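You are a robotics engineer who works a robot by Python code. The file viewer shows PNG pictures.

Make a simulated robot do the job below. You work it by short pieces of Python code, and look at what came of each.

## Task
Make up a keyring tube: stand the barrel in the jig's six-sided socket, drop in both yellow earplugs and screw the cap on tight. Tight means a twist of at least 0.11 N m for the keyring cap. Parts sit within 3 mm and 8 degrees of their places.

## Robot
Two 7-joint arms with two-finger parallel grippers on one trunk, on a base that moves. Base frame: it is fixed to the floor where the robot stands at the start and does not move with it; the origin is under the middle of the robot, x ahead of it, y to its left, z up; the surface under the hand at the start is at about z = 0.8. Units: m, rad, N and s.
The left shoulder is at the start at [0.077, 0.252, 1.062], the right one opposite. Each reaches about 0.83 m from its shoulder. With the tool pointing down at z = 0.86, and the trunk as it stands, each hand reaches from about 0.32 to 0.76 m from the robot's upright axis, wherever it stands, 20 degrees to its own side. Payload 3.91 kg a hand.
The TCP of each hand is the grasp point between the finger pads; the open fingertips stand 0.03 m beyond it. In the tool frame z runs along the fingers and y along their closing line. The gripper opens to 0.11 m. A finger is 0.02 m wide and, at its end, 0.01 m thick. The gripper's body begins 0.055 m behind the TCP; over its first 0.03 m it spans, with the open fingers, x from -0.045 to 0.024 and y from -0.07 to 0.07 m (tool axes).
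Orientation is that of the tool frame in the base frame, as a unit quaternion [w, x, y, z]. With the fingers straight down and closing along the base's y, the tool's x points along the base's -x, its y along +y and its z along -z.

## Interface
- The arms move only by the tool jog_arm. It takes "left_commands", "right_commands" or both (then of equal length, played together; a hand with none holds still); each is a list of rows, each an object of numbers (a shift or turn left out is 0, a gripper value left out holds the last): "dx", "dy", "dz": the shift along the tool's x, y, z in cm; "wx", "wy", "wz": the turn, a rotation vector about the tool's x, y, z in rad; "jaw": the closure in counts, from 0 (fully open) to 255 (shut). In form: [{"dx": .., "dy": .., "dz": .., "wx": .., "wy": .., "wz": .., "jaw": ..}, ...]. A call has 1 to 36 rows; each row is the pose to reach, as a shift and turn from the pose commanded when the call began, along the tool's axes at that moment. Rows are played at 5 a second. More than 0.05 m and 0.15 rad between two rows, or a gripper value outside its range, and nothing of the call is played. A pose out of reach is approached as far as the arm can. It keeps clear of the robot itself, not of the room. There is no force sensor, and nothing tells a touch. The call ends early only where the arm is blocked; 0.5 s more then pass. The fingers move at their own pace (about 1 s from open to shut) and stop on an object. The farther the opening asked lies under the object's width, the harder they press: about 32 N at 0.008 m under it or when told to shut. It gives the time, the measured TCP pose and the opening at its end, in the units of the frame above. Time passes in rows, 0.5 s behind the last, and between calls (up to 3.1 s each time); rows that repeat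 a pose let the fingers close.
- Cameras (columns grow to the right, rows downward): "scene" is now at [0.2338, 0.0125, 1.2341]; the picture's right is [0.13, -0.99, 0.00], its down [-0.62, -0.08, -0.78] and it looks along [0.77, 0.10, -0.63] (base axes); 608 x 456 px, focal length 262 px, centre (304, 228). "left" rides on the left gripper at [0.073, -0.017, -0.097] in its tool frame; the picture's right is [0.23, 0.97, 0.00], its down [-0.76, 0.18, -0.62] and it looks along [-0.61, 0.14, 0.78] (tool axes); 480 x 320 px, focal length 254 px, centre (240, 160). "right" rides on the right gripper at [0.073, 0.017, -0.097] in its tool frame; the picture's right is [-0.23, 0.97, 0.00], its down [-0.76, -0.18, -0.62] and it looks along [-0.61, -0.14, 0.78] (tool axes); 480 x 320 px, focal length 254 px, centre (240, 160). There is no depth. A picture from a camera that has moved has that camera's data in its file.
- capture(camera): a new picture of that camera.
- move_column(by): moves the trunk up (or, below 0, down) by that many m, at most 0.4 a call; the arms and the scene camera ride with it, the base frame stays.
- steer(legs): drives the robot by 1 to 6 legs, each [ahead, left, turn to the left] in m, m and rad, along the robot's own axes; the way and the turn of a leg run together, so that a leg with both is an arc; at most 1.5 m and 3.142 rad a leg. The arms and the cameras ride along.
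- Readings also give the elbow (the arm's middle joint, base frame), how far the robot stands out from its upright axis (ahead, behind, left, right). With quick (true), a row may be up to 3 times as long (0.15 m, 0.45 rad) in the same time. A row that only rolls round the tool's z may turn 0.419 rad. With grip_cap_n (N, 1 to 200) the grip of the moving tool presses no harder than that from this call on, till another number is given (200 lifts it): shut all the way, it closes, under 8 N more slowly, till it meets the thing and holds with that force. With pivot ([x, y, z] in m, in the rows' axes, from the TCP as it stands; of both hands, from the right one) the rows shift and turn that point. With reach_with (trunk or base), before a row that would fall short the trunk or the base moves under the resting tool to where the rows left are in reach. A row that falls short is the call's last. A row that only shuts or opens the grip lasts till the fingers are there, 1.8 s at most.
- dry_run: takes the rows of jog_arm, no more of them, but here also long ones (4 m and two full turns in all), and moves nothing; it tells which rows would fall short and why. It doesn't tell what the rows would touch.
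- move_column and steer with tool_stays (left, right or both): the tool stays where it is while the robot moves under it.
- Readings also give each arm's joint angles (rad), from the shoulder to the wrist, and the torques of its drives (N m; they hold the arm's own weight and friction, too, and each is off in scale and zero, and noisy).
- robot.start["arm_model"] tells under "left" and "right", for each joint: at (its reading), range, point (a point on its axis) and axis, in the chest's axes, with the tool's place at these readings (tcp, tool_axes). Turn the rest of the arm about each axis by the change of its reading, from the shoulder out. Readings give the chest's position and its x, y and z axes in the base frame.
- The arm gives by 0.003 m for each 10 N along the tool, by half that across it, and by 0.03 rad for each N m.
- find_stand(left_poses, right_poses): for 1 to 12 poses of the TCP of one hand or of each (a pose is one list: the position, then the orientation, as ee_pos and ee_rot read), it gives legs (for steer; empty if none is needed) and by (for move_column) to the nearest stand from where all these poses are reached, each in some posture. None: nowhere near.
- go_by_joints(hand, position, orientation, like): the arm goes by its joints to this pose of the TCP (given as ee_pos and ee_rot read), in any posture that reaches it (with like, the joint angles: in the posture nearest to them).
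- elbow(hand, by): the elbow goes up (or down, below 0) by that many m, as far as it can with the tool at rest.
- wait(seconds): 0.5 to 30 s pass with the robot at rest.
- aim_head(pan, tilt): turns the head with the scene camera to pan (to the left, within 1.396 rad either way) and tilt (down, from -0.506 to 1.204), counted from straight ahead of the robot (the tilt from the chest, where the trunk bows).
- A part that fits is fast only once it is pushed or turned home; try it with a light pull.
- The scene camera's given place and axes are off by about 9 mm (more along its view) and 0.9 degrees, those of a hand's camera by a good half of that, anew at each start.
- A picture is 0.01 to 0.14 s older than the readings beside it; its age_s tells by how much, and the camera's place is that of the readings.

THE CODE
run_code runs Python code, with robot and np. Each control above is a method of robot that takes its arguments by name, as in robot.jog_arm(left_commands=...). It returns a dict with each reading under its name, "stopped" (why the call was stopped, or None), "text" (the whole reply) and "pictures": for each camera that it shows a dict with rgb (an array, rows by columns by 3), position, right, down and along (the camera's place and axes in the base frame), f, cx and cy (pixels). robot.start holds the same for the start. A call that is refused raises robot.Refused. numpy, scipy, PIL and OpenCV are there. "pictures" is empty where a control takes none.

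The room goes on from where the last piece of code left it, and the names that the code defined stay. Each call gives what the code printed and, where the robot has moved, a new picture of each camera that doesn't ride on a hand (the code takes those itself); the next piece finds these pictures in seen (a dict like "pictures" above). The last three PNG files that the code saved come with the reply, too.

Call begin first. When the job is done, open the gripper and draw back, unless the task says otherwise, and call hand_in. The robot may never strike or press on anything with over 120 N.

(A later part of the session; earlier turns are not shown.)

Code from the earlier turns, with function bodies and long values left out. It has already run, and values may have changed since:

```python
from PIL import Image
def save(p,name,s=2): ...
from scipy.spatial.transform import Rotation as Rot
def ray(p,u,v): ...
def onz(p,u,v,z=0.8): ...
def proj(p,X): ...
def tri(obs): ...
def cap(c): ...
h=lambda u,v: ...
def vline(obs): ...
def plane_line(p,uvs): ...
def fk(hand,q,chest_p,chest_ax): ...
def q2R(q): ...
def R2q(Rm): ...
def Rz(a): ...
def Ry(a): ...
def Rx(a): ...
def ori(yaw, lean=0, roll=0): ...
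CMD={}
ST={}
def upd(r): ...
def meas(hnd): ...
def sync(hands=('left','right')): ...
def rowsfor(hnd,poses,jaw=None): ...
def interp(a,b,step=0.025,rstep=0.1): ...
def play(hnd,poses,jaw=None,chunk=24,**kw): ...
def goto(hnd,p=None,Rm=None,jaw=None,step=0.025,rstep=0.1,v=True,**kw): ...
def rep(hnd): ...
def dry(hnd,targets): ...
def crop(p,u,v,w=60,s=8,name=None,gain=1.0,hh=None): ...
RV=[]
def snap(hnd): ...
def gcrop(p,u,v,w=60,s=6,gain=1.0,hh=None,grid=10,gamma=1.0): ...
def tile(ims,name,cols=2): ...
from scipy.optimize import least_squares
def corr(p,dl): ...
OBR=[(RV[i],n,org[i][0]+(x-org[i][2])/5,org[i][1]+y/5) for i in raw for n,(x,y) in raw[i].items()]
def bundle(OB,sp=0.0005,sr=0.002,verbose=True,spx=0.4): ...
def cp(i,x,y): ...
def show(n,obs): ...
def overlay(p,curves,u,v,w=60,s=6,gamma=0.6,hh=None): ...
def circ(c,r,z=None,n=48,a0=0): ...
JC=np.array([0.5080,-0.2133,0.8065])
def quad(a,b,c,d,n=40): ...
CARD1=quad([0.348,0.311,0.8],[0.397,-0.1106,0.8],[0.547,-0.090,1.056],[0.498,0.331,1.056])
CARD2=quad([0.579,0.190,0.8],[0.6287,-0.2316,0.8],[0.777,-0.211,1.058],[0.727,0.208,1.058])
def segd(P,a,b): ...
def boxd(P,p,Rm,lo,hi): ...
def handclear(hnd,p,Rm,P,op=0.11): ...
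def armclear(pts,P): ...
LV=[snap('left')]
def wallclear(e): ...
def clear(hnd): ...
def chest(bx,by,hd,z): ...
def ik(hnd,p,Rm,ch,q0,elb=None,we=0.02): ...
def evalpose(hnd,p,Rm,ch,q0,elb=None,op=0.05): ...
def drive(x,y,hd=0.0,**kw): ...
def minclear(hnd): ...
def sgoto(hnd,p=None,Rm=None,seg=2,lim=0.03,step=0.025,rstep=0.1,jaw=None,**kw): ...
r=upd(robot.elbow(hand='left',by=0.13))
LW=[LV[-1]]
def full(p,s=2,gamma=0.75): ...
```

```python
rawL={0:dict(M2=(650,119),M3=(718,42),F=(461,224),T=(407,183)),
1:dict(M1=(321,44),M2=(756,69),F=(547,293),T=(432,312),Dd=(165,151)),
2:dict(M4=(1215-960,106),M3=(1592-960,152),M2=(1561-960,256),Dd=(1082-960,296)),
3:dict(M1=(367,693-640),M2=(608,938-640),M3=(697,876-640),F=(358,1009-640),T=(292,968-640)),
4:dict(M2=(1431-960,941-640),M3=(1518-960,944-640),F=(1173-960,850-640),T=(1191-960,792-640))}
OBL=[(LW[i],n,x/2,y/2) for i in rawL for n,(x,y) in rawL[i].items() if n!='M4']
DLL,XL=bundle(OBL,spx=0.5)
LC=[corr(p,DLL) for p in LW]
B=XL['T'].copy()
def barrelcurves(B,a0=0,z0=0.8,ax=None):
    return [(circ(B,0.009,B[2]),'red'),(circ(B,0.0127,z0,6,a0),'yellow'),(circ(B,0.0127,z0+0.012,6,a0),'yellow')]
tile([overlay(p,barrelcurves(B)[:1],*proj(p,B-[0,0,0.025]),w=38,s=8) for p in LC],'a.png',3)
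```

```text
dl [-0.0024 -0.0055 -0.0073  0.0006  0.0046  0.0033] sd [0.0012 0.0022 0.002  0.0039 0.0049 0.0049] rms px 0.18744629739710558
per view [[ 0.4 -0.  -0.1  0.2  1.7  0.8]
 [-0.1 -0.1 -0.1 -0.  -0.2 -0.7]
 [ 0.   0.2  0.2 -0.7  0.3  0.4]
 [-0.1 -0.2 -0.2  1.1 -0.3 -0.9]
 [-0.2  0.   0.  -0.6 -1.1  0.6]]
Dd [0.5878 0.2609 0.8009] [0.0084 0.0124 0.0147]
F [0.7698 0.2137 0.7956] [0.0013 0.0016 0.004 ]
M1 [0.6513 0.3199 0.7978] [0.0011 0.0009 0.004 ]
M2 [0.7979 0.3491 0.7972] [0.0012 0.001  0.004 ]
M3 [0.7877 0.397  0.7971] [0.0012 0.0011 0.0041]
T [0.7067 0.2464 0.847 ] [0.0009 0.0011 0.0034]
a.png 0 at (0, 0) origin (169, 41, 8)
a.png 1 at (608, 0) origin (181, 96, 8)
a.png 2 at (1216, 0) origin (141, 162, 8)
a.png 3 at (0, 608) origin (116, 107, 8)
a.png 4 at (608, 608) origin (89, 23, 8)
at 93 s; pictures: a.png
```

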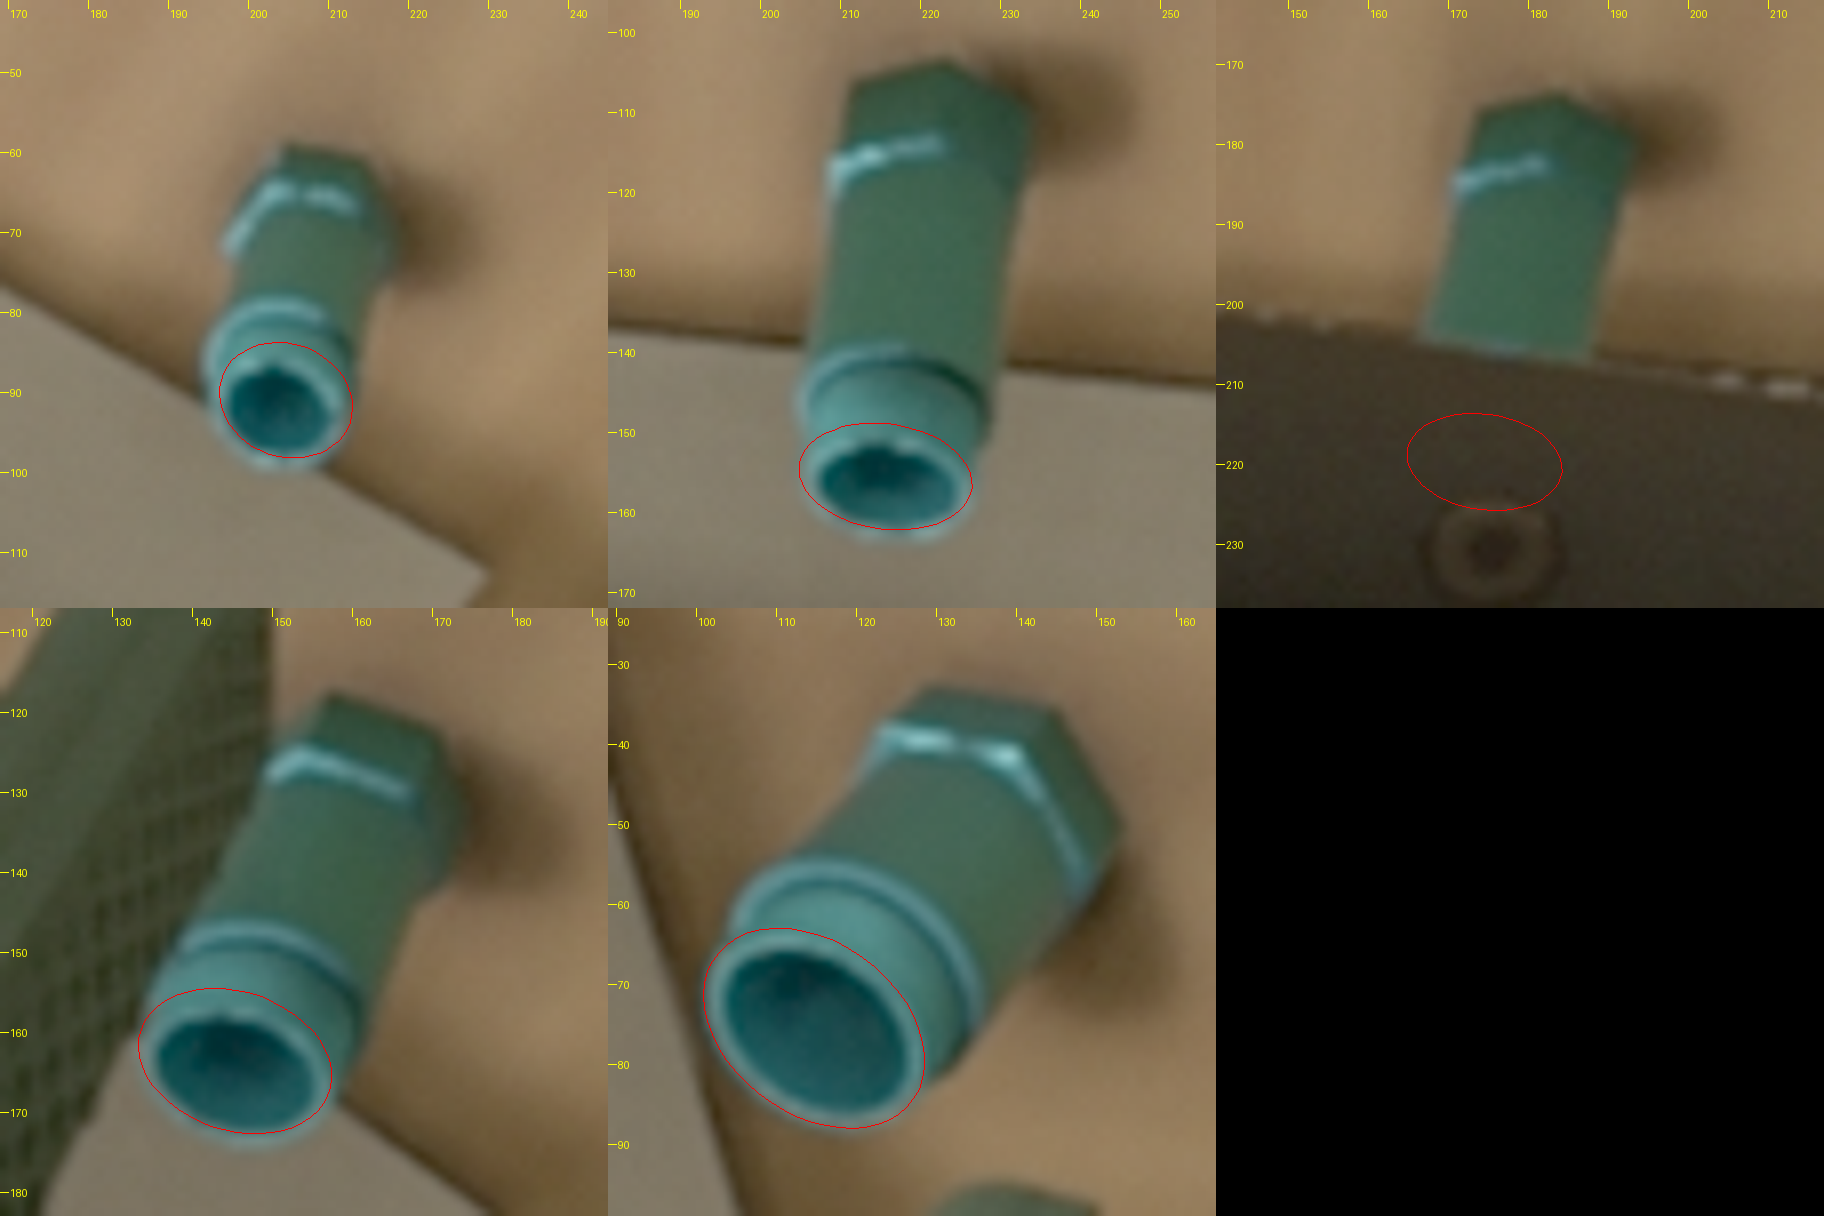

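```python
def jaw(hnd,j,n=1,**kw):
    r=upd(robot.jog_arm(**{hnd+'_commands':[dict(jaw=float(j))]*n},**kw))
    if r['stopped']: print('STOPPED',r['stopped'])
    return ST[hnd+'_opening']
FV=[]
for j in (0,100,200,255):
    jaw('left',j);p=snap('left');p['op']=ST['left_opening'];FV.append(p);print(j,p['op'])
jaw('left',130)
tile([gcrop(p,240,150,w=150,hh=75,s=4,gamma=0.7,grid=20) for p in FV[:2]],'a.png',1)
tile([gcrop(p,240,150,w=75,hh=75,s=6,gamma=0.7) for p in FV[2:]],'b.png',2)
tile([gcrop(RV[1],240,130,w=150,hh=75,s=4,gamma=0.6,grid=20),gcrop(RV[1],240,220,w=200,hh=50,s=4,gamma=0.5,grid=20),gcrop(FV[0],240,240,w=200,hh=50,s=4,gamma=0.7,grid=20)],'c.png',1)
```

```text
0 0.1097
100 0.0674
200 0.0233
255 0.0
a.png 0 at (0, 0) origin (90, 75, 4)
a.png 1 at (0, 600) origin (90, 75, 4)
b.png 0 at (0, 0) origin (165, 75, 6)
b.png 1 at (900, 0) origin (165, 75, 6)
c.png 0 at (0, 0) origin (90, 55, 4)
c.png 1 at (0, 600) origin (40, 170, 4)
c.png 2 at (0, 1200) origin (40, 190, 4)
at 99 s; pictures: scene, a.png, b.png, c.png
```

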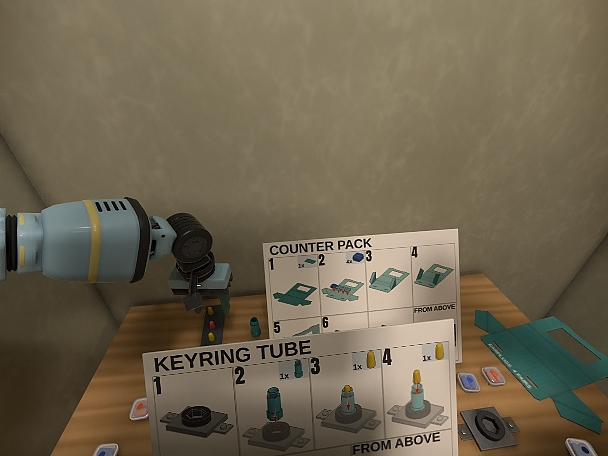

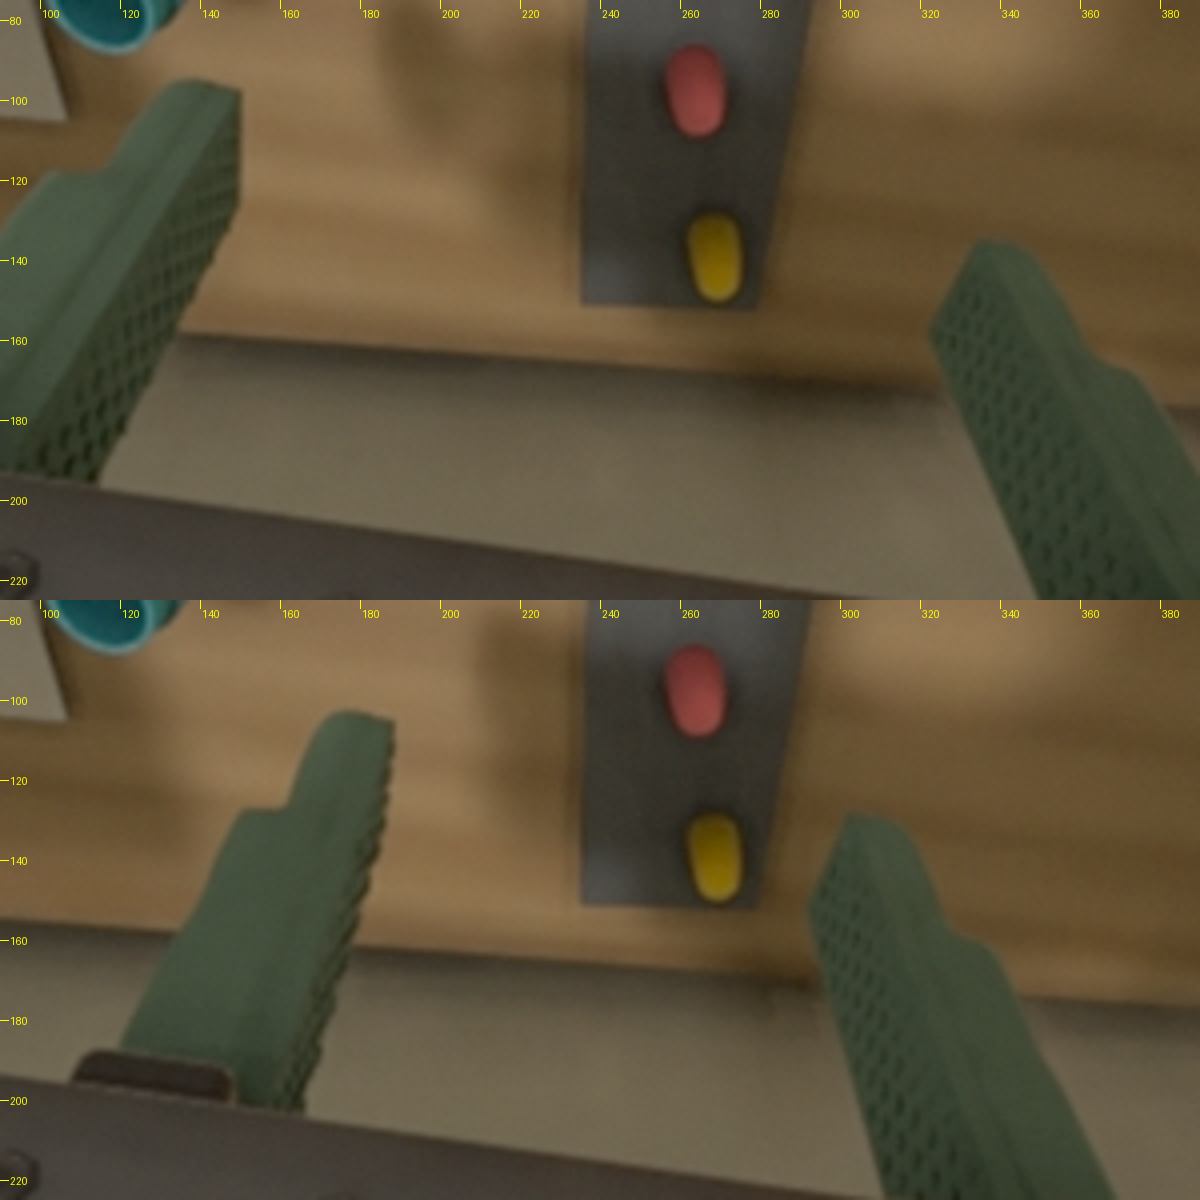

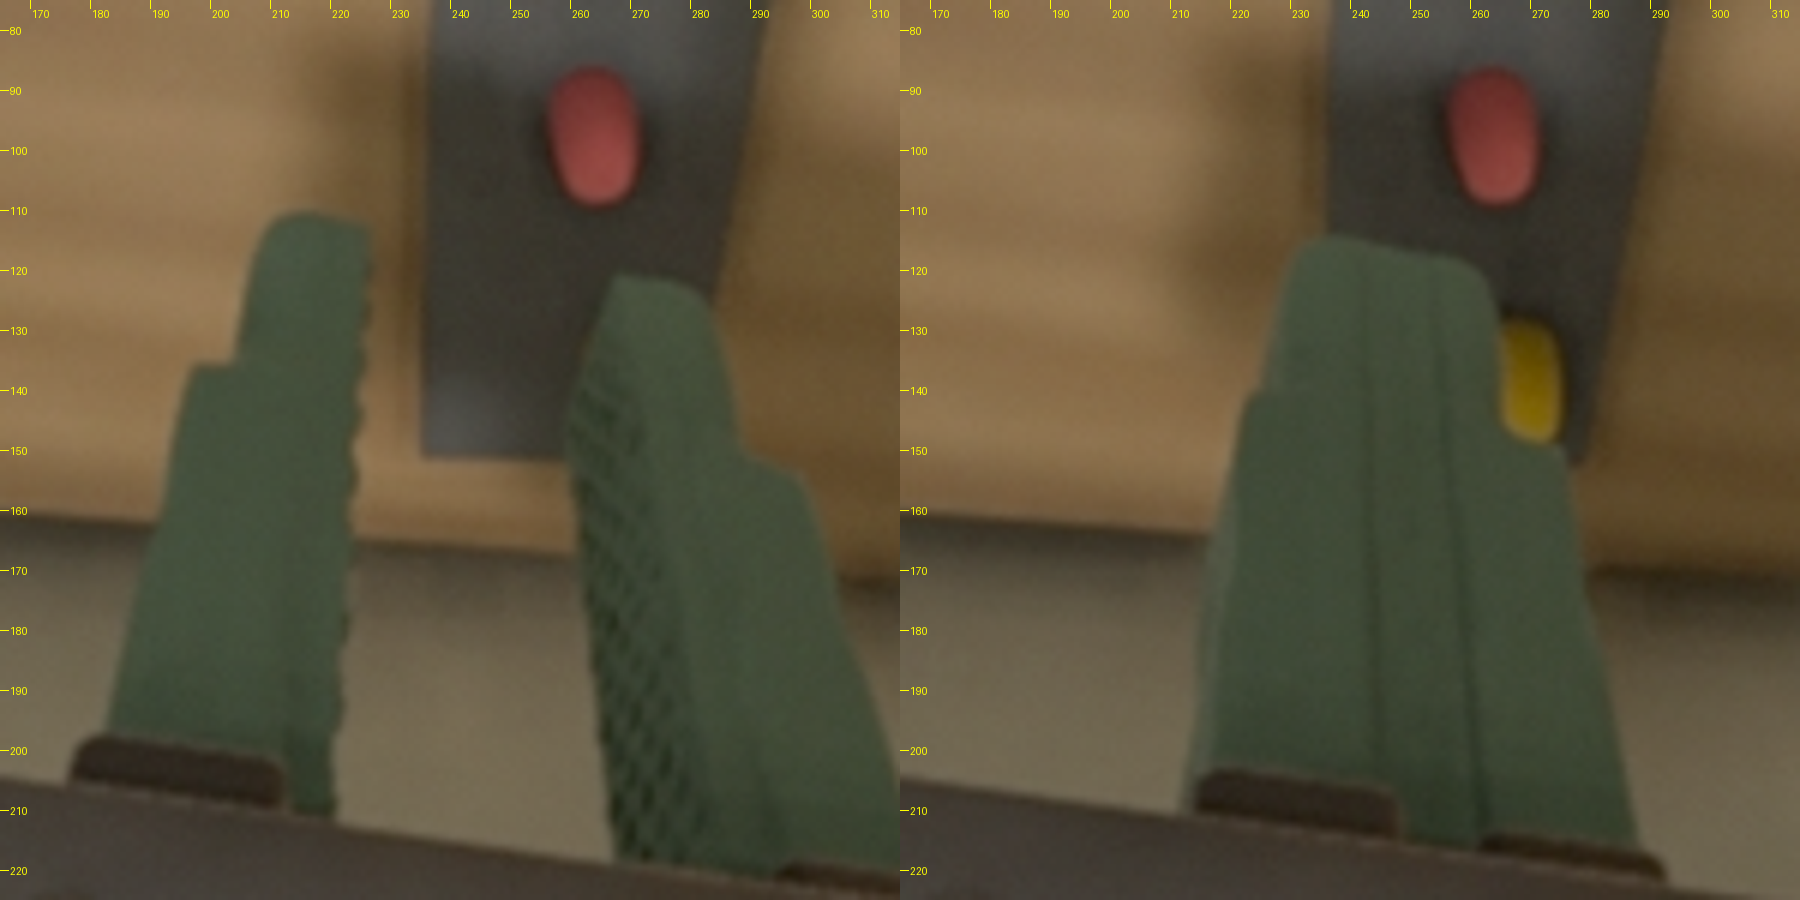

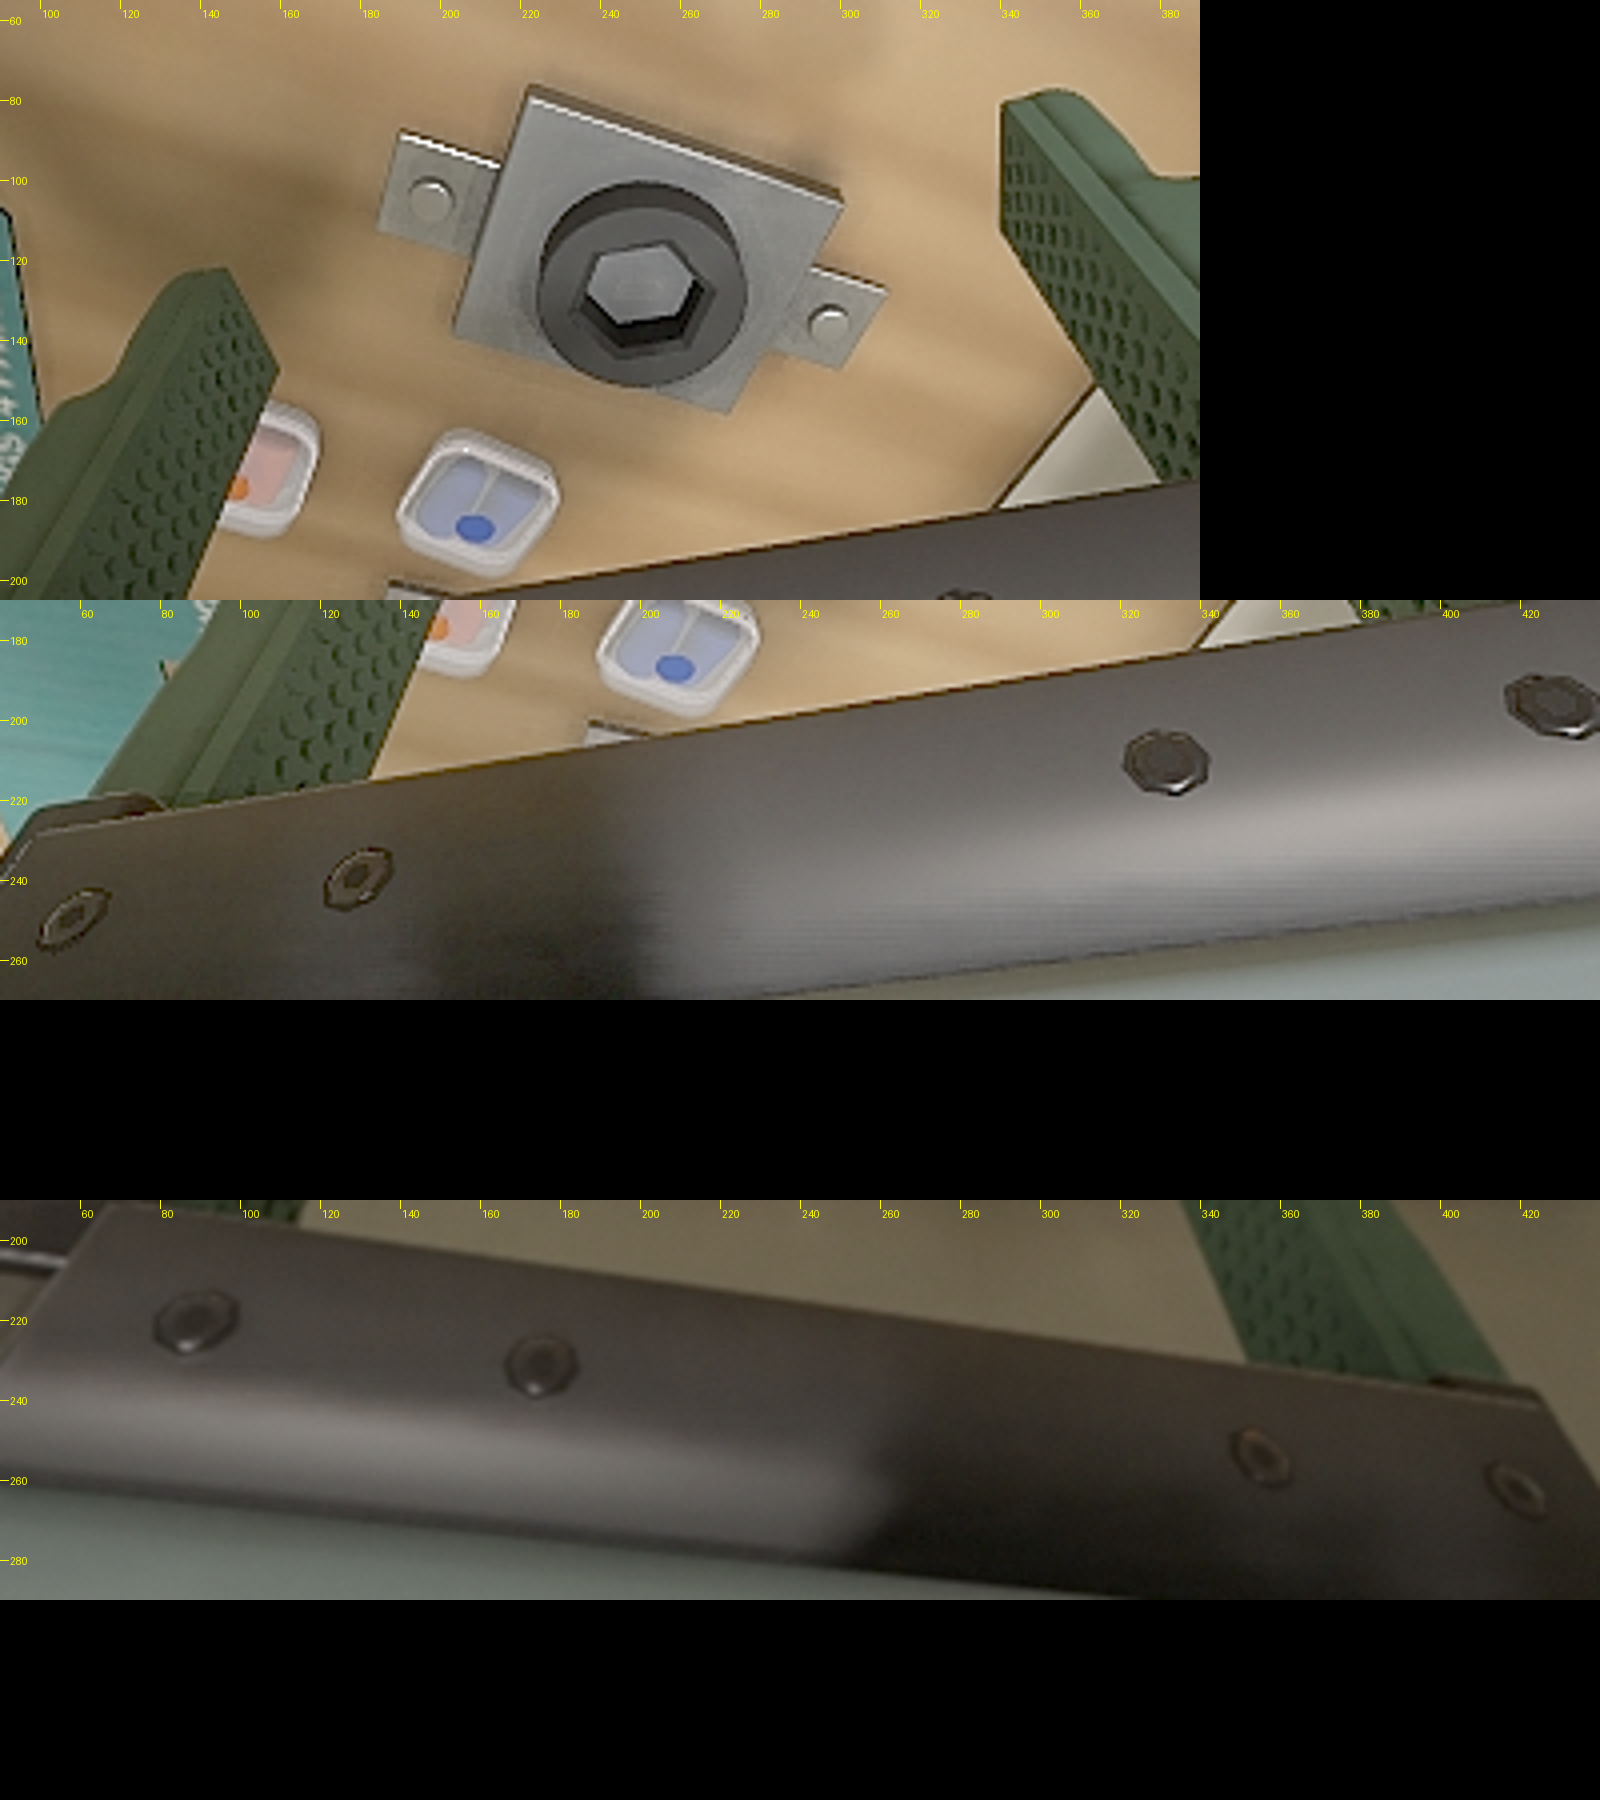

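```python
def mount(p):
    t,Rm=p['tcp'];return dict(position=Rm.T@(p['position']-t),right=Rm.T@p['right'],down=Rm.T@p['down'],along=Rm.T@p['along'],f=p['f'],cx=p['cx'],cy=p['cy'])
for p in LW+RV[2:]: m=mount(p);print(m['position'],m['right'],m['along'])
def avg(ms): return {k:np.mean([m[k] for m in ms],0) for k in ms[0]}
MT=dict(left=avg([mount(p) for p in LW+FV]),right=avg([mount(p) for p in RV[2:]]))
pad=[('left',.1097,-1,1,150.5,97.8),('left',.1097,-1,-1,150.2,126.5),('left',.1097,1,1,334.2,135),('left',.1097,1,-1,321.8,158.2),
('left',.0674,-1,1,189,105.3),('left',.0674,1,1,301.8,128.5),('left',.0674,1,-1,291.8,152.5),('left',.0233,-1,1,226.8,112.7),('left',.0233,1,1,267.5,120.7),('left',.0233,1,-1,258.8,146.7),
('right',.11,-1,1,146.8,121.8),('right',.11,-1,-1,160,147.8),('right',.11,1,1,340,80.8),('right',.11,1,-1,340,113.2)]
scr=dict(right=[(58.2,249.8),(129.5,239.8),(331.5,210.5),(428.3,196.3)],left=[(89,220.3),(175.5,231.3),(355.5,254.5),(419,262.5)])
def joint(OBS,zpri={}):
    names=sorted({o[1] for hd in OBS for o in OBS[hd]});views=[];vh=[]
    for hd in OBS:
        for o in OBS[hd]:
            if not any(o[0] is v for v in views): views.append(o[0]);vh.append(hd)
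    OB=OBS['left']+OBS['right']
    vi=[next(k for k,v in enumerate(views) if v is o[0]) for o in OB]
    X0=[tri([(p,u,v) for p,n,u,v in OB if n==m])[0] for m in names];nv=len(views)
    def res(x,full=True):
        dl=dict(left=x[:6],right=x[6:12]);g=x[12:19];dv=x[19:19+6*nv].reshape(nv,6);X=x[19+6*nv:].reshape(-1,3)
        cs=[corr(corr(v,dl[hd]),d) for v,d,hd in zip(views,dv,vh)]
        e=np.concatenate([proj(cs[k],X[names.index(n)])-[u,v] for k,(p,n,u,v) in zip(vi,OB)])
        M={hd:corr(MT[hd],dl[hd]) for hd in dl}
        e2=np.concatenate([proj(M[hd],[sx*g[0],sy*(op/2+g[2]),g[1]])-[u,v] for hd,op,sy,sx,u,v in pad])
        e3=np.concatenate([proj(M[hd],[g[3],y,g[4]])-uv for hd in scr for y,uv in zip([-g[6],-g[5],g[5],g[6]],scr[hd])])
        if not full: return e,e2,e3
        return np.concatenate([e/0.4,e2/0.7,e3/0.4,x[:3]/0.005,x[3:6]/0.007,x[6:9]/0.005,x[9:12]/0.007,[(g[1]-0.03)/0.002,g[2]/0.0004],(dv[:,:3]/0.0005).ravel(),(dv[:,3:]/0.002).ravel(),[(X[names.index(n)][2]-z)/s for n,(z,s) in zpri.items()]])
    s=least_squares(res,np.concatenate([np.zeros(12),[0.01,0.03,0,0.02,-0.06,0.024,0.045],np.zeros(6*nv),np.ravel(X0)]),x_scale=0.001)
    sd=np.sqrt(np.diag(np.linalg.inv(s.jac.T@s.jac)));X=dict(zip(names,s.x[19+6*nv:].reshape(-1,3)))
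    print('L',s.x[:6],sd[:6]);print('R',s.x[6:12],sd[6:12]);print('g',s.x[12:19],sd[12:19]);print([np.round(np.sqrt(np.mean(e**2)),2) for e in res(s.x,False)])
    for k,n in enumerate(names): print(n,X[n],sd[19+6*nv+3*k:22+6*nv+3*k])
    return dict(left=s.x[:6],right=s.x[6:12]),X
OBL2=[(p,'L'+n,u,v) for p,n,u,v in OBL]
DL,XX=joint(dict(left=OBL2,right=OBR))
```

```text
[ 0.072  -0.0184 -0.0984] [ 0.226   0.9742 -0.0017] [-0.6058  0.1419  0.7829]
[ 0.0734 -0.0171 -0.0972] [ 0.2266  0.974  -0.0002] [-0.6064  0.1413  0.7826]
[ 0.0733 -0.0177 -0.097 ] [ 0.2273  0.9737 -0.0002] [-0.6051  0.1415  0.7835]
[ 0.0722 -0.0171 -0.0959] [ 0.2287  0.9736 -0.0013] [-0.6068  0.1435  0.7818]
[ 0.0725 -0.0156 -0.0975] [0.2278 0.9737 0.0009] [-0.6049  0.1408  0.7837]
[ 0.0742  0.0177 -0.0982] [-0.2258  0.9742 -0.0008] [-0.607  -0.14    0.7823]
[ 0.0741  0.0143 -0.0981] [-0.227   0.9739  0.0002] [-0.6048 -0.1412  0.7838]
[ 0.0734  0.0172 -0.098 ] [-0.2274  0.9738  0.0013] [-0.6068 -0.1428  0.7819]
L [-0.0036 -0.004  -0.0077  0.0001  0.0048  0.0068] [0.0004 0.0009 0.0012 0.0028 0.0028 0.0015]
R [-0.0009  0.0027  0.0004 -0.0039  0.0037 -0.0016] [0.0003 0.0009 0.0012 0.0029 0.0023 0.0014]
g [ 0.0095  0.0316  0.0005  0.0229 -0.0613  0.0252  0.0459] [0.0001 0.0014 0.0002 0.0006 0.0014 0.0003 0.0005]
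[np.float64(0.19), np.float64(0.3), np.float64(0.17)]
A [ 0.4832 -0.2501  0.8082] [0.0004 0.0004 0.0014]
B [ 0.4745 -0.1832  0.8085] [0.0005 0.0005 0.0015]
C [ 0.5324 -0.1753  0.8074] [0.0008 0.0007 0.0017]
D [ 0.5406 -0.243   0.8078] [0.0007 0.0004 0.0015]
E [ 0.5034 -0.2693  0.8031] [0.0005 0.0004 0.0015]
F [ 0.526  -0.2667  0.8027] [0.0006 0.0004 0.0015]
G [ 0.4896 -0.159   0.8025] [0.0006 0.0008 0.0017]
H [ 0.5117 -0.1566  0.8032] [0.0007 0.0007 0.0017]
LDd [0.5872 0.2596 0.8017] [0.0073 0.0109 0.0124]
LF [0.7688 0.2139 0.7986] [0.001  0.0012 0.0021]
LM1 [0.6514 0.3195 0.8005] [0.0005 0.0007 0.002 ]
LM2 [0.7973 0.3481 0.8   ] [0.001  0.0006 0.0019]
LM3 [0.7873 0.3958 0.7999] [0.0009 0.0006 0.002 ]
LT [0.7061 0.2464 0.8497] [0.0005 0.0008 0.0016]
at 99 s; pictures: none, as the robot has not moved
```

```python
def C(p,hnd):
    # corrected camera, averaging its own place with that from the TCP reading
    q=dict(p)
    if 'tcp' in p:
        t,Rm=p['tcp'];m=MT[hnd]
        q['position']=(np.array(p['position'])+t+Rm@m['position'])/2
        for k in('right','down','along'): q[k]=(np.array(p[k])+Rm@m[k])/2
    return corr(q,DL[hnd])
MC={hd:corr(MT[hd],DL[hd]) for hd in DL}
LC=[C(p,'left') for p in LW]
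B=XX['LT'].copy()
pts=[(0,169,41,0,0,[(287,143),(372,160)]),(1,181,96,608,0,[(852,82),(944,59),(1032,112)]),(2,141,162,1216,0,[(1478,110),(1558,92),(1636,140)]),(3,116,107,0,608,[(331,690),(437,733),(468,820)]),(4,89,23,608,608,[(928,685),(1056,708),(1124,828)])]
for i,u0,v0,tx,ty,ps in pts:
    Xs=[onz(LC[i],u0+(x-tx)/8,v0+(y-ty)/8,0.7995) for x,y in ps]
    print(i,[(round(np.hypot(*(X-B)[:2])*1e3,1),round(np.degrees(np.arctan2(*(X-B)[1::-1]))%60,1)) for X in Xs],'edges',[(round(np.linalg.norm(b-a)*1e3,1),round(np.degrees(np.arctan2(*(b-a)[1::-1]))%60,1)) for a,b in zip(Xs,Xs[1:])])
```

```text
0 [(np.float64(11.6), np.float64(32.4)), (np.float64(12.0), np.float64(27.8))] edges [(np.float64(12.6), np.float64(31.7))]
1 [(np.float64(12.4), np.float64(26.2)), (np.float64(13.0), np.float64(32.9)), (np.float64(13.2), np.float64(36.9))] edges [(np.float64(11.4), np.float64(32.6)), (np.float64(12.3), np.float64(35.7))]
2 [(np.float64(13.1), np.float64(27.1)), (np.float64(13.5), np.float64(36.3)), (np.float64(12.8), np.float64(38.4))] edges [(np.float64(11.4), np.float64(33.5)), (np.float64(12.8), np.float64(34.7))]
3 [(np.float64(12.1), np.float64(30.7)), (np.float64(12.0), np.float64(30.4)), (np.float64(12.8), np.float64(34.3))] edges [(np.float64(12.1), np.float64(30.4)), (np.float64(11.7), np.float64(35.6))]
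4 [(np.float64(12.4), np.float64(29.7)), (np.float64(12.9), np.float64(31.6)), (np.float64(12.7), np.float64(34.2))] edges [(np.float64(12.3), np.float64(33.0)), (np.float64(12.3), np.float64(32.0))]
at 99 s; pictures: none, as the robot has not moved
```

```python
def J(w): return float(np.clip(255*(1-w/0.111),0,255))
def settle(hnd,p,Rm,n=2,tol=0.0006):
    # trim the command until the measured pose is the wanted one
    for k in range(n):
        upd(robot.wait(seconds=0.5));pm,Rr=best(hnd);e=np.array(p)-pm;w=Rot.from_matrix(Rm@Rr.T).as_rotvec()
        if np.linalg.norm(e)<tol and np.linalg.norm(w)<0.005: break
        play(hnd,[(CMD[hnd][0]+e,Rot.from_rotvec(w).as_matrix()@CMD[hnd][1])])
    upd(robot.wait(seconds=0.5));pm,Rr=best(hnd);print('settled err mm',np.round((pm-p)*1e3,1),'deg',np.round(Rot.from_matrix(Rr@Rm.T).as_rotvec(degrees=True),1))
def best(hnd):
    t,Rm=meas(hnd);p=cap(hnd);return (t+p['position']-Rm@MT[hnd]['position'])/2,Rm
RG=ori(-83,25)
G=np.array([B[0],B[1],0.7995+0.033])-RG@[0,0,0.019]
print(G)
jaw('left',J(0.05))
sgoto('left',[0.706,0.32,0.92],ori(-83,20))
sgoto('left',G-RG@[0,0,0.045],RG)
p=snap('left');c=C(p,'left')
def bcur(B,a,z0):
    return [(circ(B,0.009,z0+0.05),'red'),(circ(B,0.0125,z0,6,a),'yellow'),(circ(B,0.0125,z0+0.012,6,a),'yellow'),(circ(B,0.0105,z0+0.042),'orange')]
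overlay(c,bcur(B,32.5,0.7995),*proj(c,B-[0,0,0.025]),w=60,s=7).save('a.png')
```

```text
[0.7051 0.2544 0.8497]
left pos [0.7082 0.3188 0.9224] err mm [ 2.2 -1.2  2.4] rot err [-0.1 -0.1 -0.1] open 0.049 elbow [0.4561, 0.555, 1.1809] q [1.957, 0.656, -1.859, 1.375, 1.908, -1.051, -0.855]
card1 fore 0.11; card2 body 0.089; wall 0.033 base [0.1258, 0.1215, 0.004] chest [0.1561, 0.1196, 1.1936]
left pos [0.7057 0.2733 0.8914] err mm [2.9 0.1 0.9] rot err [ 0.3 -0.4 -0. ] open 0.049 elbow [0.4648, 0.5336, 1.1573] q [1.864, 0.595, -1.822, 1.363, 1.888, -0.946, -0.826]
card1 fore 0.081; card2 body 0.05; wall 0.052 base [0.1258, 0.1215, 0.004] chest [0.1559, 0.1194, 1.1939]
at 107 s; pictures: scene, a.png
```

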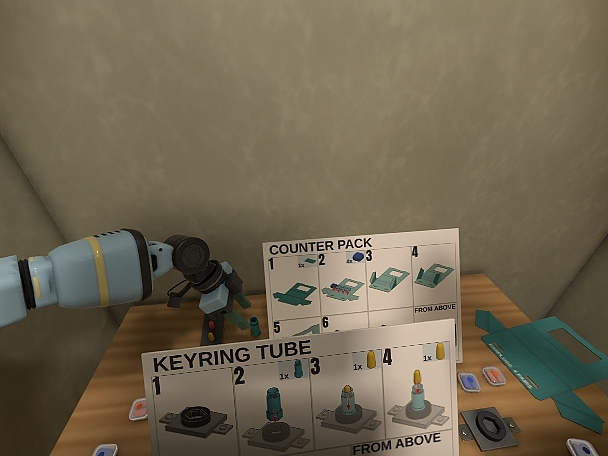

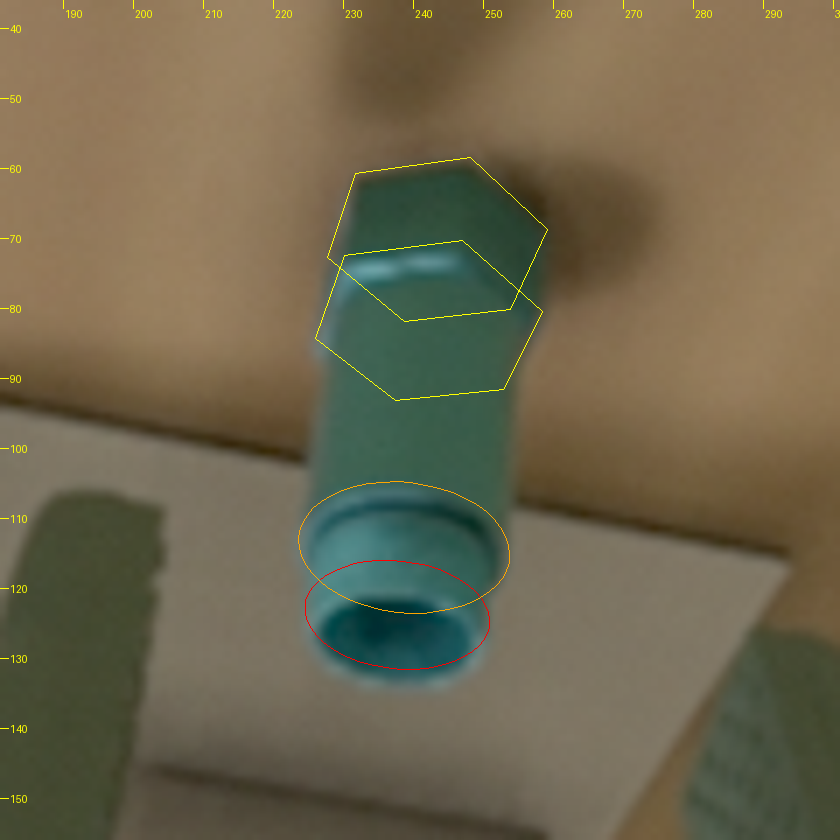

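```python
off=CMD['left'][0]-best('left')[0];print(off)
G=G+[0,-0.0005,0.001]
sgoto('left',G+off,RG,step=0.012,seg=4)
settle('left',G,RG)
p=snap('left');c=C(p,'left');LW.append(p)
overlay(c,bcur(B,32.5,0.8005),*proj(c,B-[0,0,0.025]),w=70,s=6).save('a.png')
print('barrel in tool',RG.T@(B-[0,0,0.016]-best('left')[0]))
```

```text
[-0.0018 -0.0005 -0.0014]
left pos [0.7056 0.2534 0.851 ] err mm [2.3 0.  1.7] rot err [ 0.2 -0.2 -0.2] open 0.049 elbow [0.4692, 0.5121, 1.1358] q [1.796, 0.524, -1.847, 1.295, 1.873, -0.876, -0.834]
card1 fore 0.06; card2 body 0.03; wall 0.075 base [0.1258, 0.1215, 0.004] chest [0.1551, 0.1187, 1.195]
settled err mm [ 0.7  0.1 -0. ] deg [0.  0.  0.3]
barrel in tool [ 0.0004 -0.0007  0.0185]
at 112 s; pictures: scene, a.png
```

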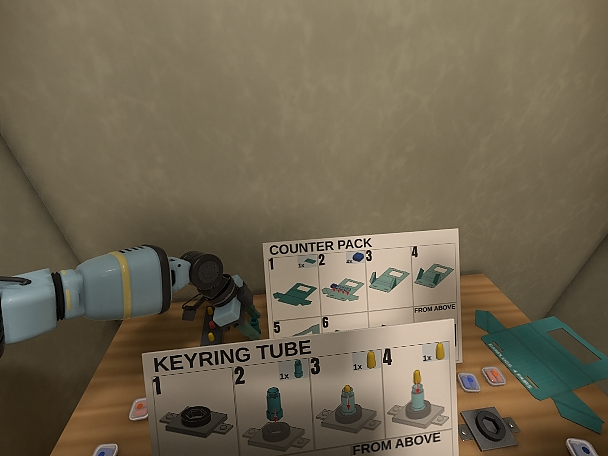

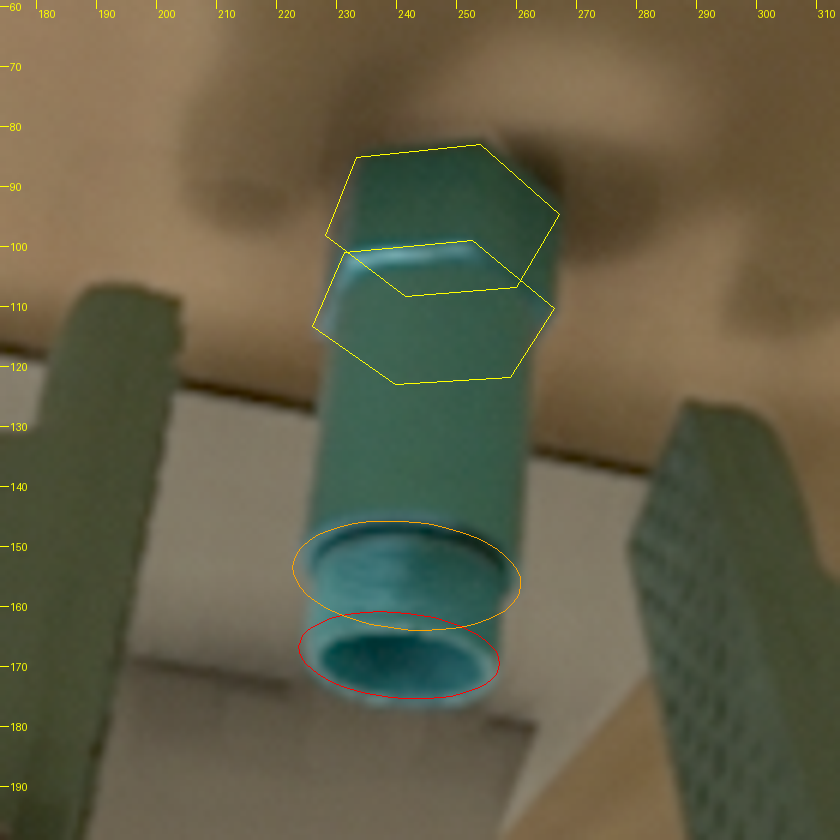

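```python
pre=p
print(jaw('left',J(0.03),grip_cap_n=20))
print(jaw('left',255,n=2,grip_cap_n=20))
p=snap('left');c=C(p,'left');print(ST['left_opening'])
# barrel model in the tool frame
tg,Rg=best('left');
def totool(curves,t,Rm): return [([Rm.T@(X-t) for X in cv_],col) for cv_,col in curves]
BT=totool(bcur(B,32.5,0.8005),tg,Rg)
a=overlay(dict(MC['left'],rgb=p['rgb']),BT,245,130,w=70,s=6)
sgoto('left',CMD['left'][0]+[0,0.004,0.03],step=0.01,seg=4)
p=snap('left');print(ST['left_opening'])
b=overlay(dict(MC['left'],rgb=p['rgb']),BT,245,130,w=70,s=6)
tile([a,b],'a.png')
```

```text
0.0309
0.0199
0.0199
left pos [0.7071 0.2563 0.882 ] err mm [ 2.2 -1.   1.2] rot err [ 0.3 -0.2  0.2] open 0.0199 elbow [0.4683, 0.525, 1.1526] q [1.838, 0.552, -1.815, 1.328, 1.883, -0.932, -0.812]
card1 fore 0.071; card2 body 0.033; wall 0.066 base [0.1258, 0.1215, 0.004] chest [0.1551, 0.1187, 1.195]
0.0199
a.png 0 at (0, 0) origin (175, 60, 6)
a.png 1 at (840, 0) origin (175, 60, 6)
at 116 s; pictures: scene, a.png
```

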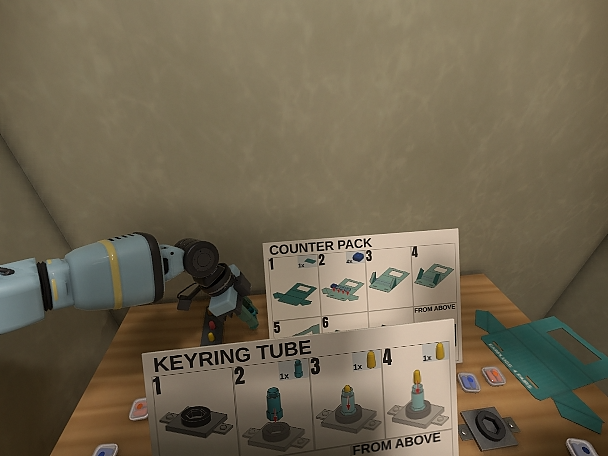

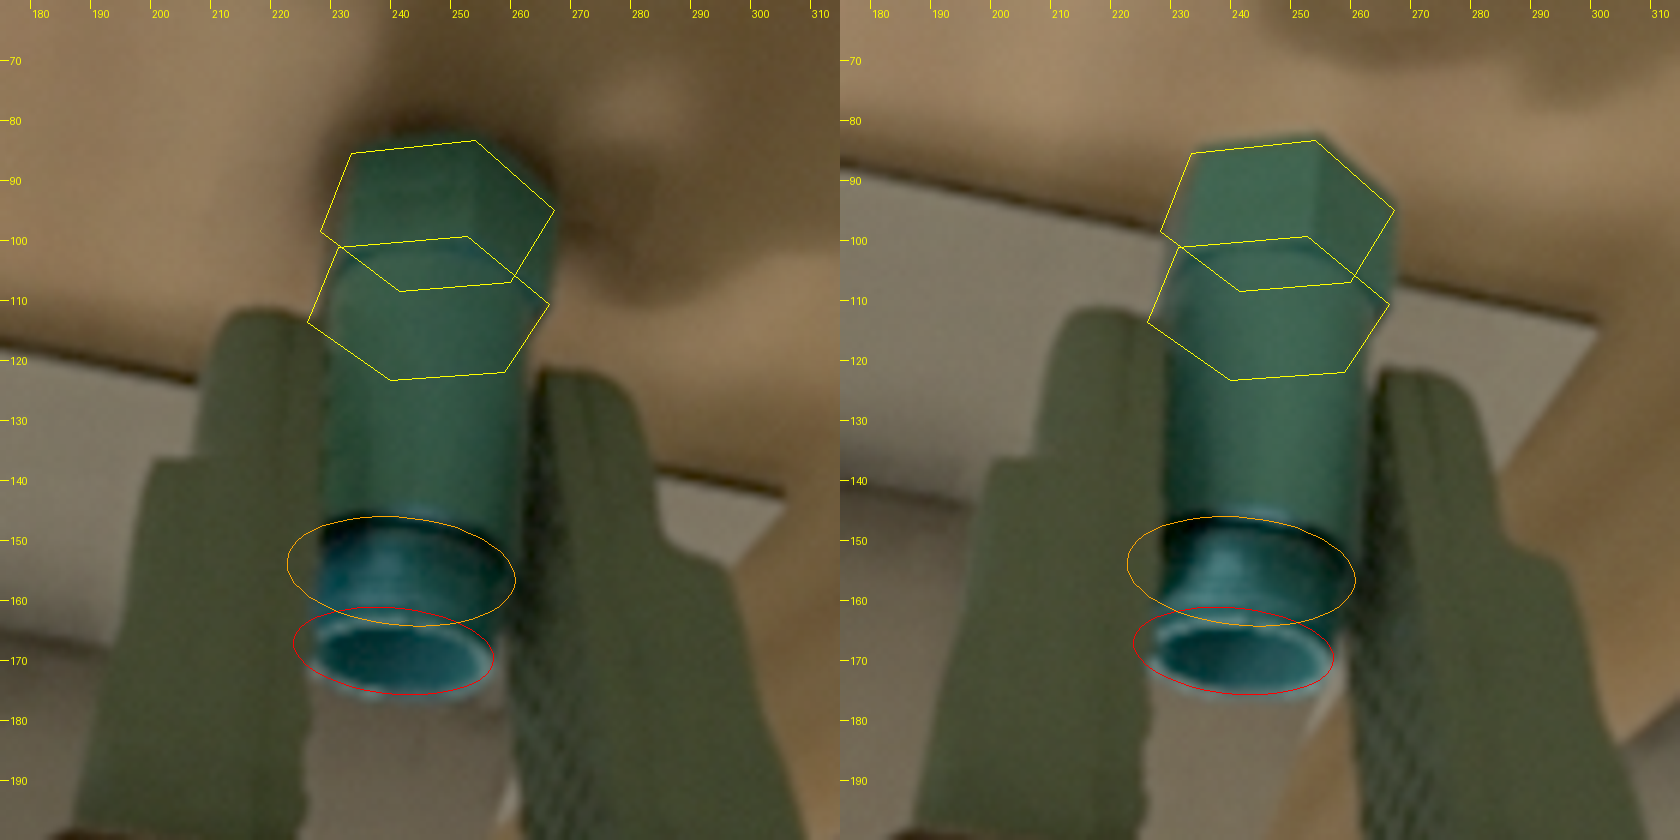

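```python
bt=Rg.T@(np.array([B[0],B[1],0.800])-tg);bt[1]=0; bax=Rg.T@[0,0,1]; bv=Rg.T@[np.cos(np.radians(32.5)),np.sin(np.radians(32.5)),0]
print(bt,bax,bv)
sgoto('left',[0.71,0.30,0.95],ori(-80,22))
sgoto('left',[0.71,0.30,1.17],ori(-50,15),seg=3)
for bx,by,hd in [(0.05,-0.2,0),(0.0,-0.2,0),(0.05,-0.25,-0.2),(0.1,-0.15,-0.3)]:
  for yaw,lean in [(11.3,25),(-48.7,25),(0,0)]:
    Rm=ori(yaw,lean);print(bx,by,hd,yaw,lean,end=' ');evalpose('left',JC-Rm@bt if lean else JC+[0,0,0.08],Rm,chest(bx,by,hd,1.195),[1.5,0.5,-1.6,1.5,1.5,-1.,0.5],np.array([0.25,0.2,1.2]),op=0.03)
```

```text
[0.0146 0.     0.049 ] [-0.422  -0.0007 -0.9066] [ 0.3858  0.9048 -0.1802]
left pos [0.712 0.299 0.951] err mm [ 2. -1.  1.] rot err [ 0.2 -0.4  0. ] open 0.0 elbow [0.4559, 0.5494, 1.1927] q [1.972, 0.644, -1.815, 1.401, 1.892, -1.058, -0.747]
card1 fore 0.112; card2 body 0.07; wall 0.039 base [0.1258, 0.1215, 0.004] chest [0.1556, 0.1183, 1.1961]
left pos [0.7111 0.2995 1.1717] err mm [ 1.1 -0.5  1.7] rot err [ 0.1 -0.3  0.3] open 0.0 elbow [0.4396, 0.5292, 1.3192] q [2.36, 0.572, -1.805, 1.372, 1.953, -1.396, -0.103]
card1 body 0.203; card2 fing 0.111; wall 0.058 base [0.1258, 0.1215, 0.004] chest [0.1527, 0.1183, 1.204]
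0.05 -0.2 0 11.3 25 err 0.0001 [('body', np.float64(0.045)), ('fing', np.float64(0.105))] wall 0.517 elbow [0.41 0.06 1.12] q [ 1.69  0.12 -1.86  1.69  0.92 -1.42  1.92]
0.05 -0.2 0 -48.7 25 err 0.0001 [('body', np.float64(0.011)), ('fing', np.float64(0.09))] wall 0.443 elbow [0.4  0.14 1.14] q [ 1.74  0.34 -1.91  1.79  1.03 -0.9   0.82]
0.05 -0.2 0 0 0 err 0.0001 [('fore', np.float64(0.022)), ('fing', np.float64(0.117))] wall 0.510 elbow [0.41 0.07 1.15] q [ 1.77  0.15 -1.78  1.48  1.49 -1.34  1.35]
0.0 -0.2 0 11.3 25 err 0.0001 [('body', np.float64(0.045)), ('fing', np.float64(0.105))] wall 0.521 elbow [0.36 0.05 1.13] q [ 1.72  0.09 -1.88  1.51  0.99 -1.31  1.79]
0.0 -0.2 0 -48.7 25 err 0.0001 [('body', np.float64(0.011)), ('fing', np.float64(0.09))] wall 0.453 elbow [0.36 0.12 1.15] q [ 1.77  0.3  -1.93  1.6   1.18 -0.82  0.65]
0.0 -0.2 0 0 0 err 0.0001 [('fore', np.float64(0.037)), ('fing', np.float64(0.117))] wall 0.526 elbow [0.36 0.05 1.15] q [ 1.78  0.08 -1.79  1.24  1.56 -1.32  1.17]
0.05 -0.25 -0.2 11.3 25 err 0.0001 [('elbow', np.float64(0.019)), ('fing', np.float64(0.105))] wall 0.515 elbow [0.44 0.07 1.1 ] q [ 1.58  0.52 -1.75  2.    0.79 -1.55  1.97]
0.05 -0.25 -0.2 -48.7 25 err 0.0001 [('body', np.float64(0.011)), ('fing', np.float64(0.09))] wall 0.436 elbow [0.42 0.15 1.12] q [ 1.62  0.77 -1.8   2.06  0.88 -1.    0.85]
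0.05 -0.25 -0.2 0 0 err 0.0001 [('fore', np.float64(0.01)), ('fing', np.float64(0.117))] wall 0.502 elbow [0.45 0.08 1.14] q [ 1.71  0.57 -1.71  1.81  1.38 -1.38  1.47]
0.1 -0.15 -0.3 11.3 25 err 0.0001 [('elbow', np.float64(-0.059)), ('fing', np.float64(0.105))] wall 0.531 elbow [0.51 0.06 1.06] q [ 1.47  0.31 -1.67  1.94  0.78 -1.75  2.14]
0.1 -0.15 -0.3 -48.7 25 err 0.0001 [('elbow', np.float64(-0.054)), ('fing', np.float64(0.09))] wall 0.442 elbow [0.51 0.15 1.08] q [ 1.49  0.58 -1.69  2.1   0.74 -1.24  1.1 ]
0.1 -0.15 -0.3 0 0 err 0.0001 [('elbow', np.float64(-0.021)), ('fing', np.float64(0.117))] wall 0.505 elbow [0.53 0.09 1.12] q [ 1.67  0.41 -1.68  1.84  1.34 -1.44  1.75]
at 121 s; pictures: scene
```

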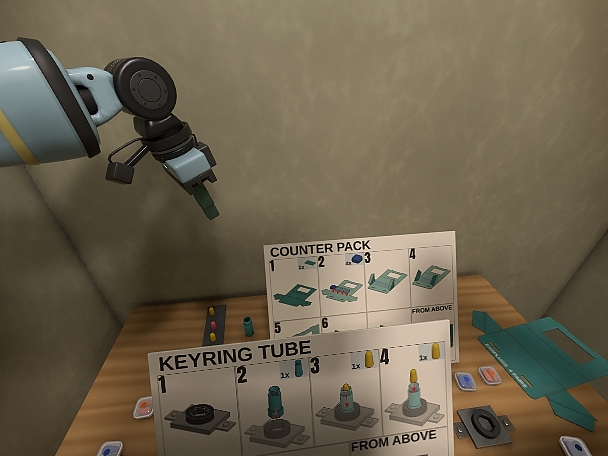

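```python
Sx=cap('scene');gcrop(Sx,240,325,w=50,s=8).save('b.png')
jaw('left',J(0.06))
sgoto('left',[0.71,0.31,0.95],ori(-80,12),seg=3)
p=snap('left');full(p).save('a.png')
```

```text
left pos [0.7127 0.3097 0.951 ] err mm [ 2.7 -0.3  1. ] rot err [-0.  -0.2  0.2] open 0.06 elbow [0.4648, 0.5299, 1.2064] q [1.967, 0.572, -1.85, 1.333, 1.812, -1.171, -0.696]
card1 fore 0.112; card2 body 0.069; wall 0.058 base [0.1258, 0.1216, 0.004] chest [0.1504, 0.1199, 1.2047]
at 125 s; pictures: scene, b.png, a.png
```

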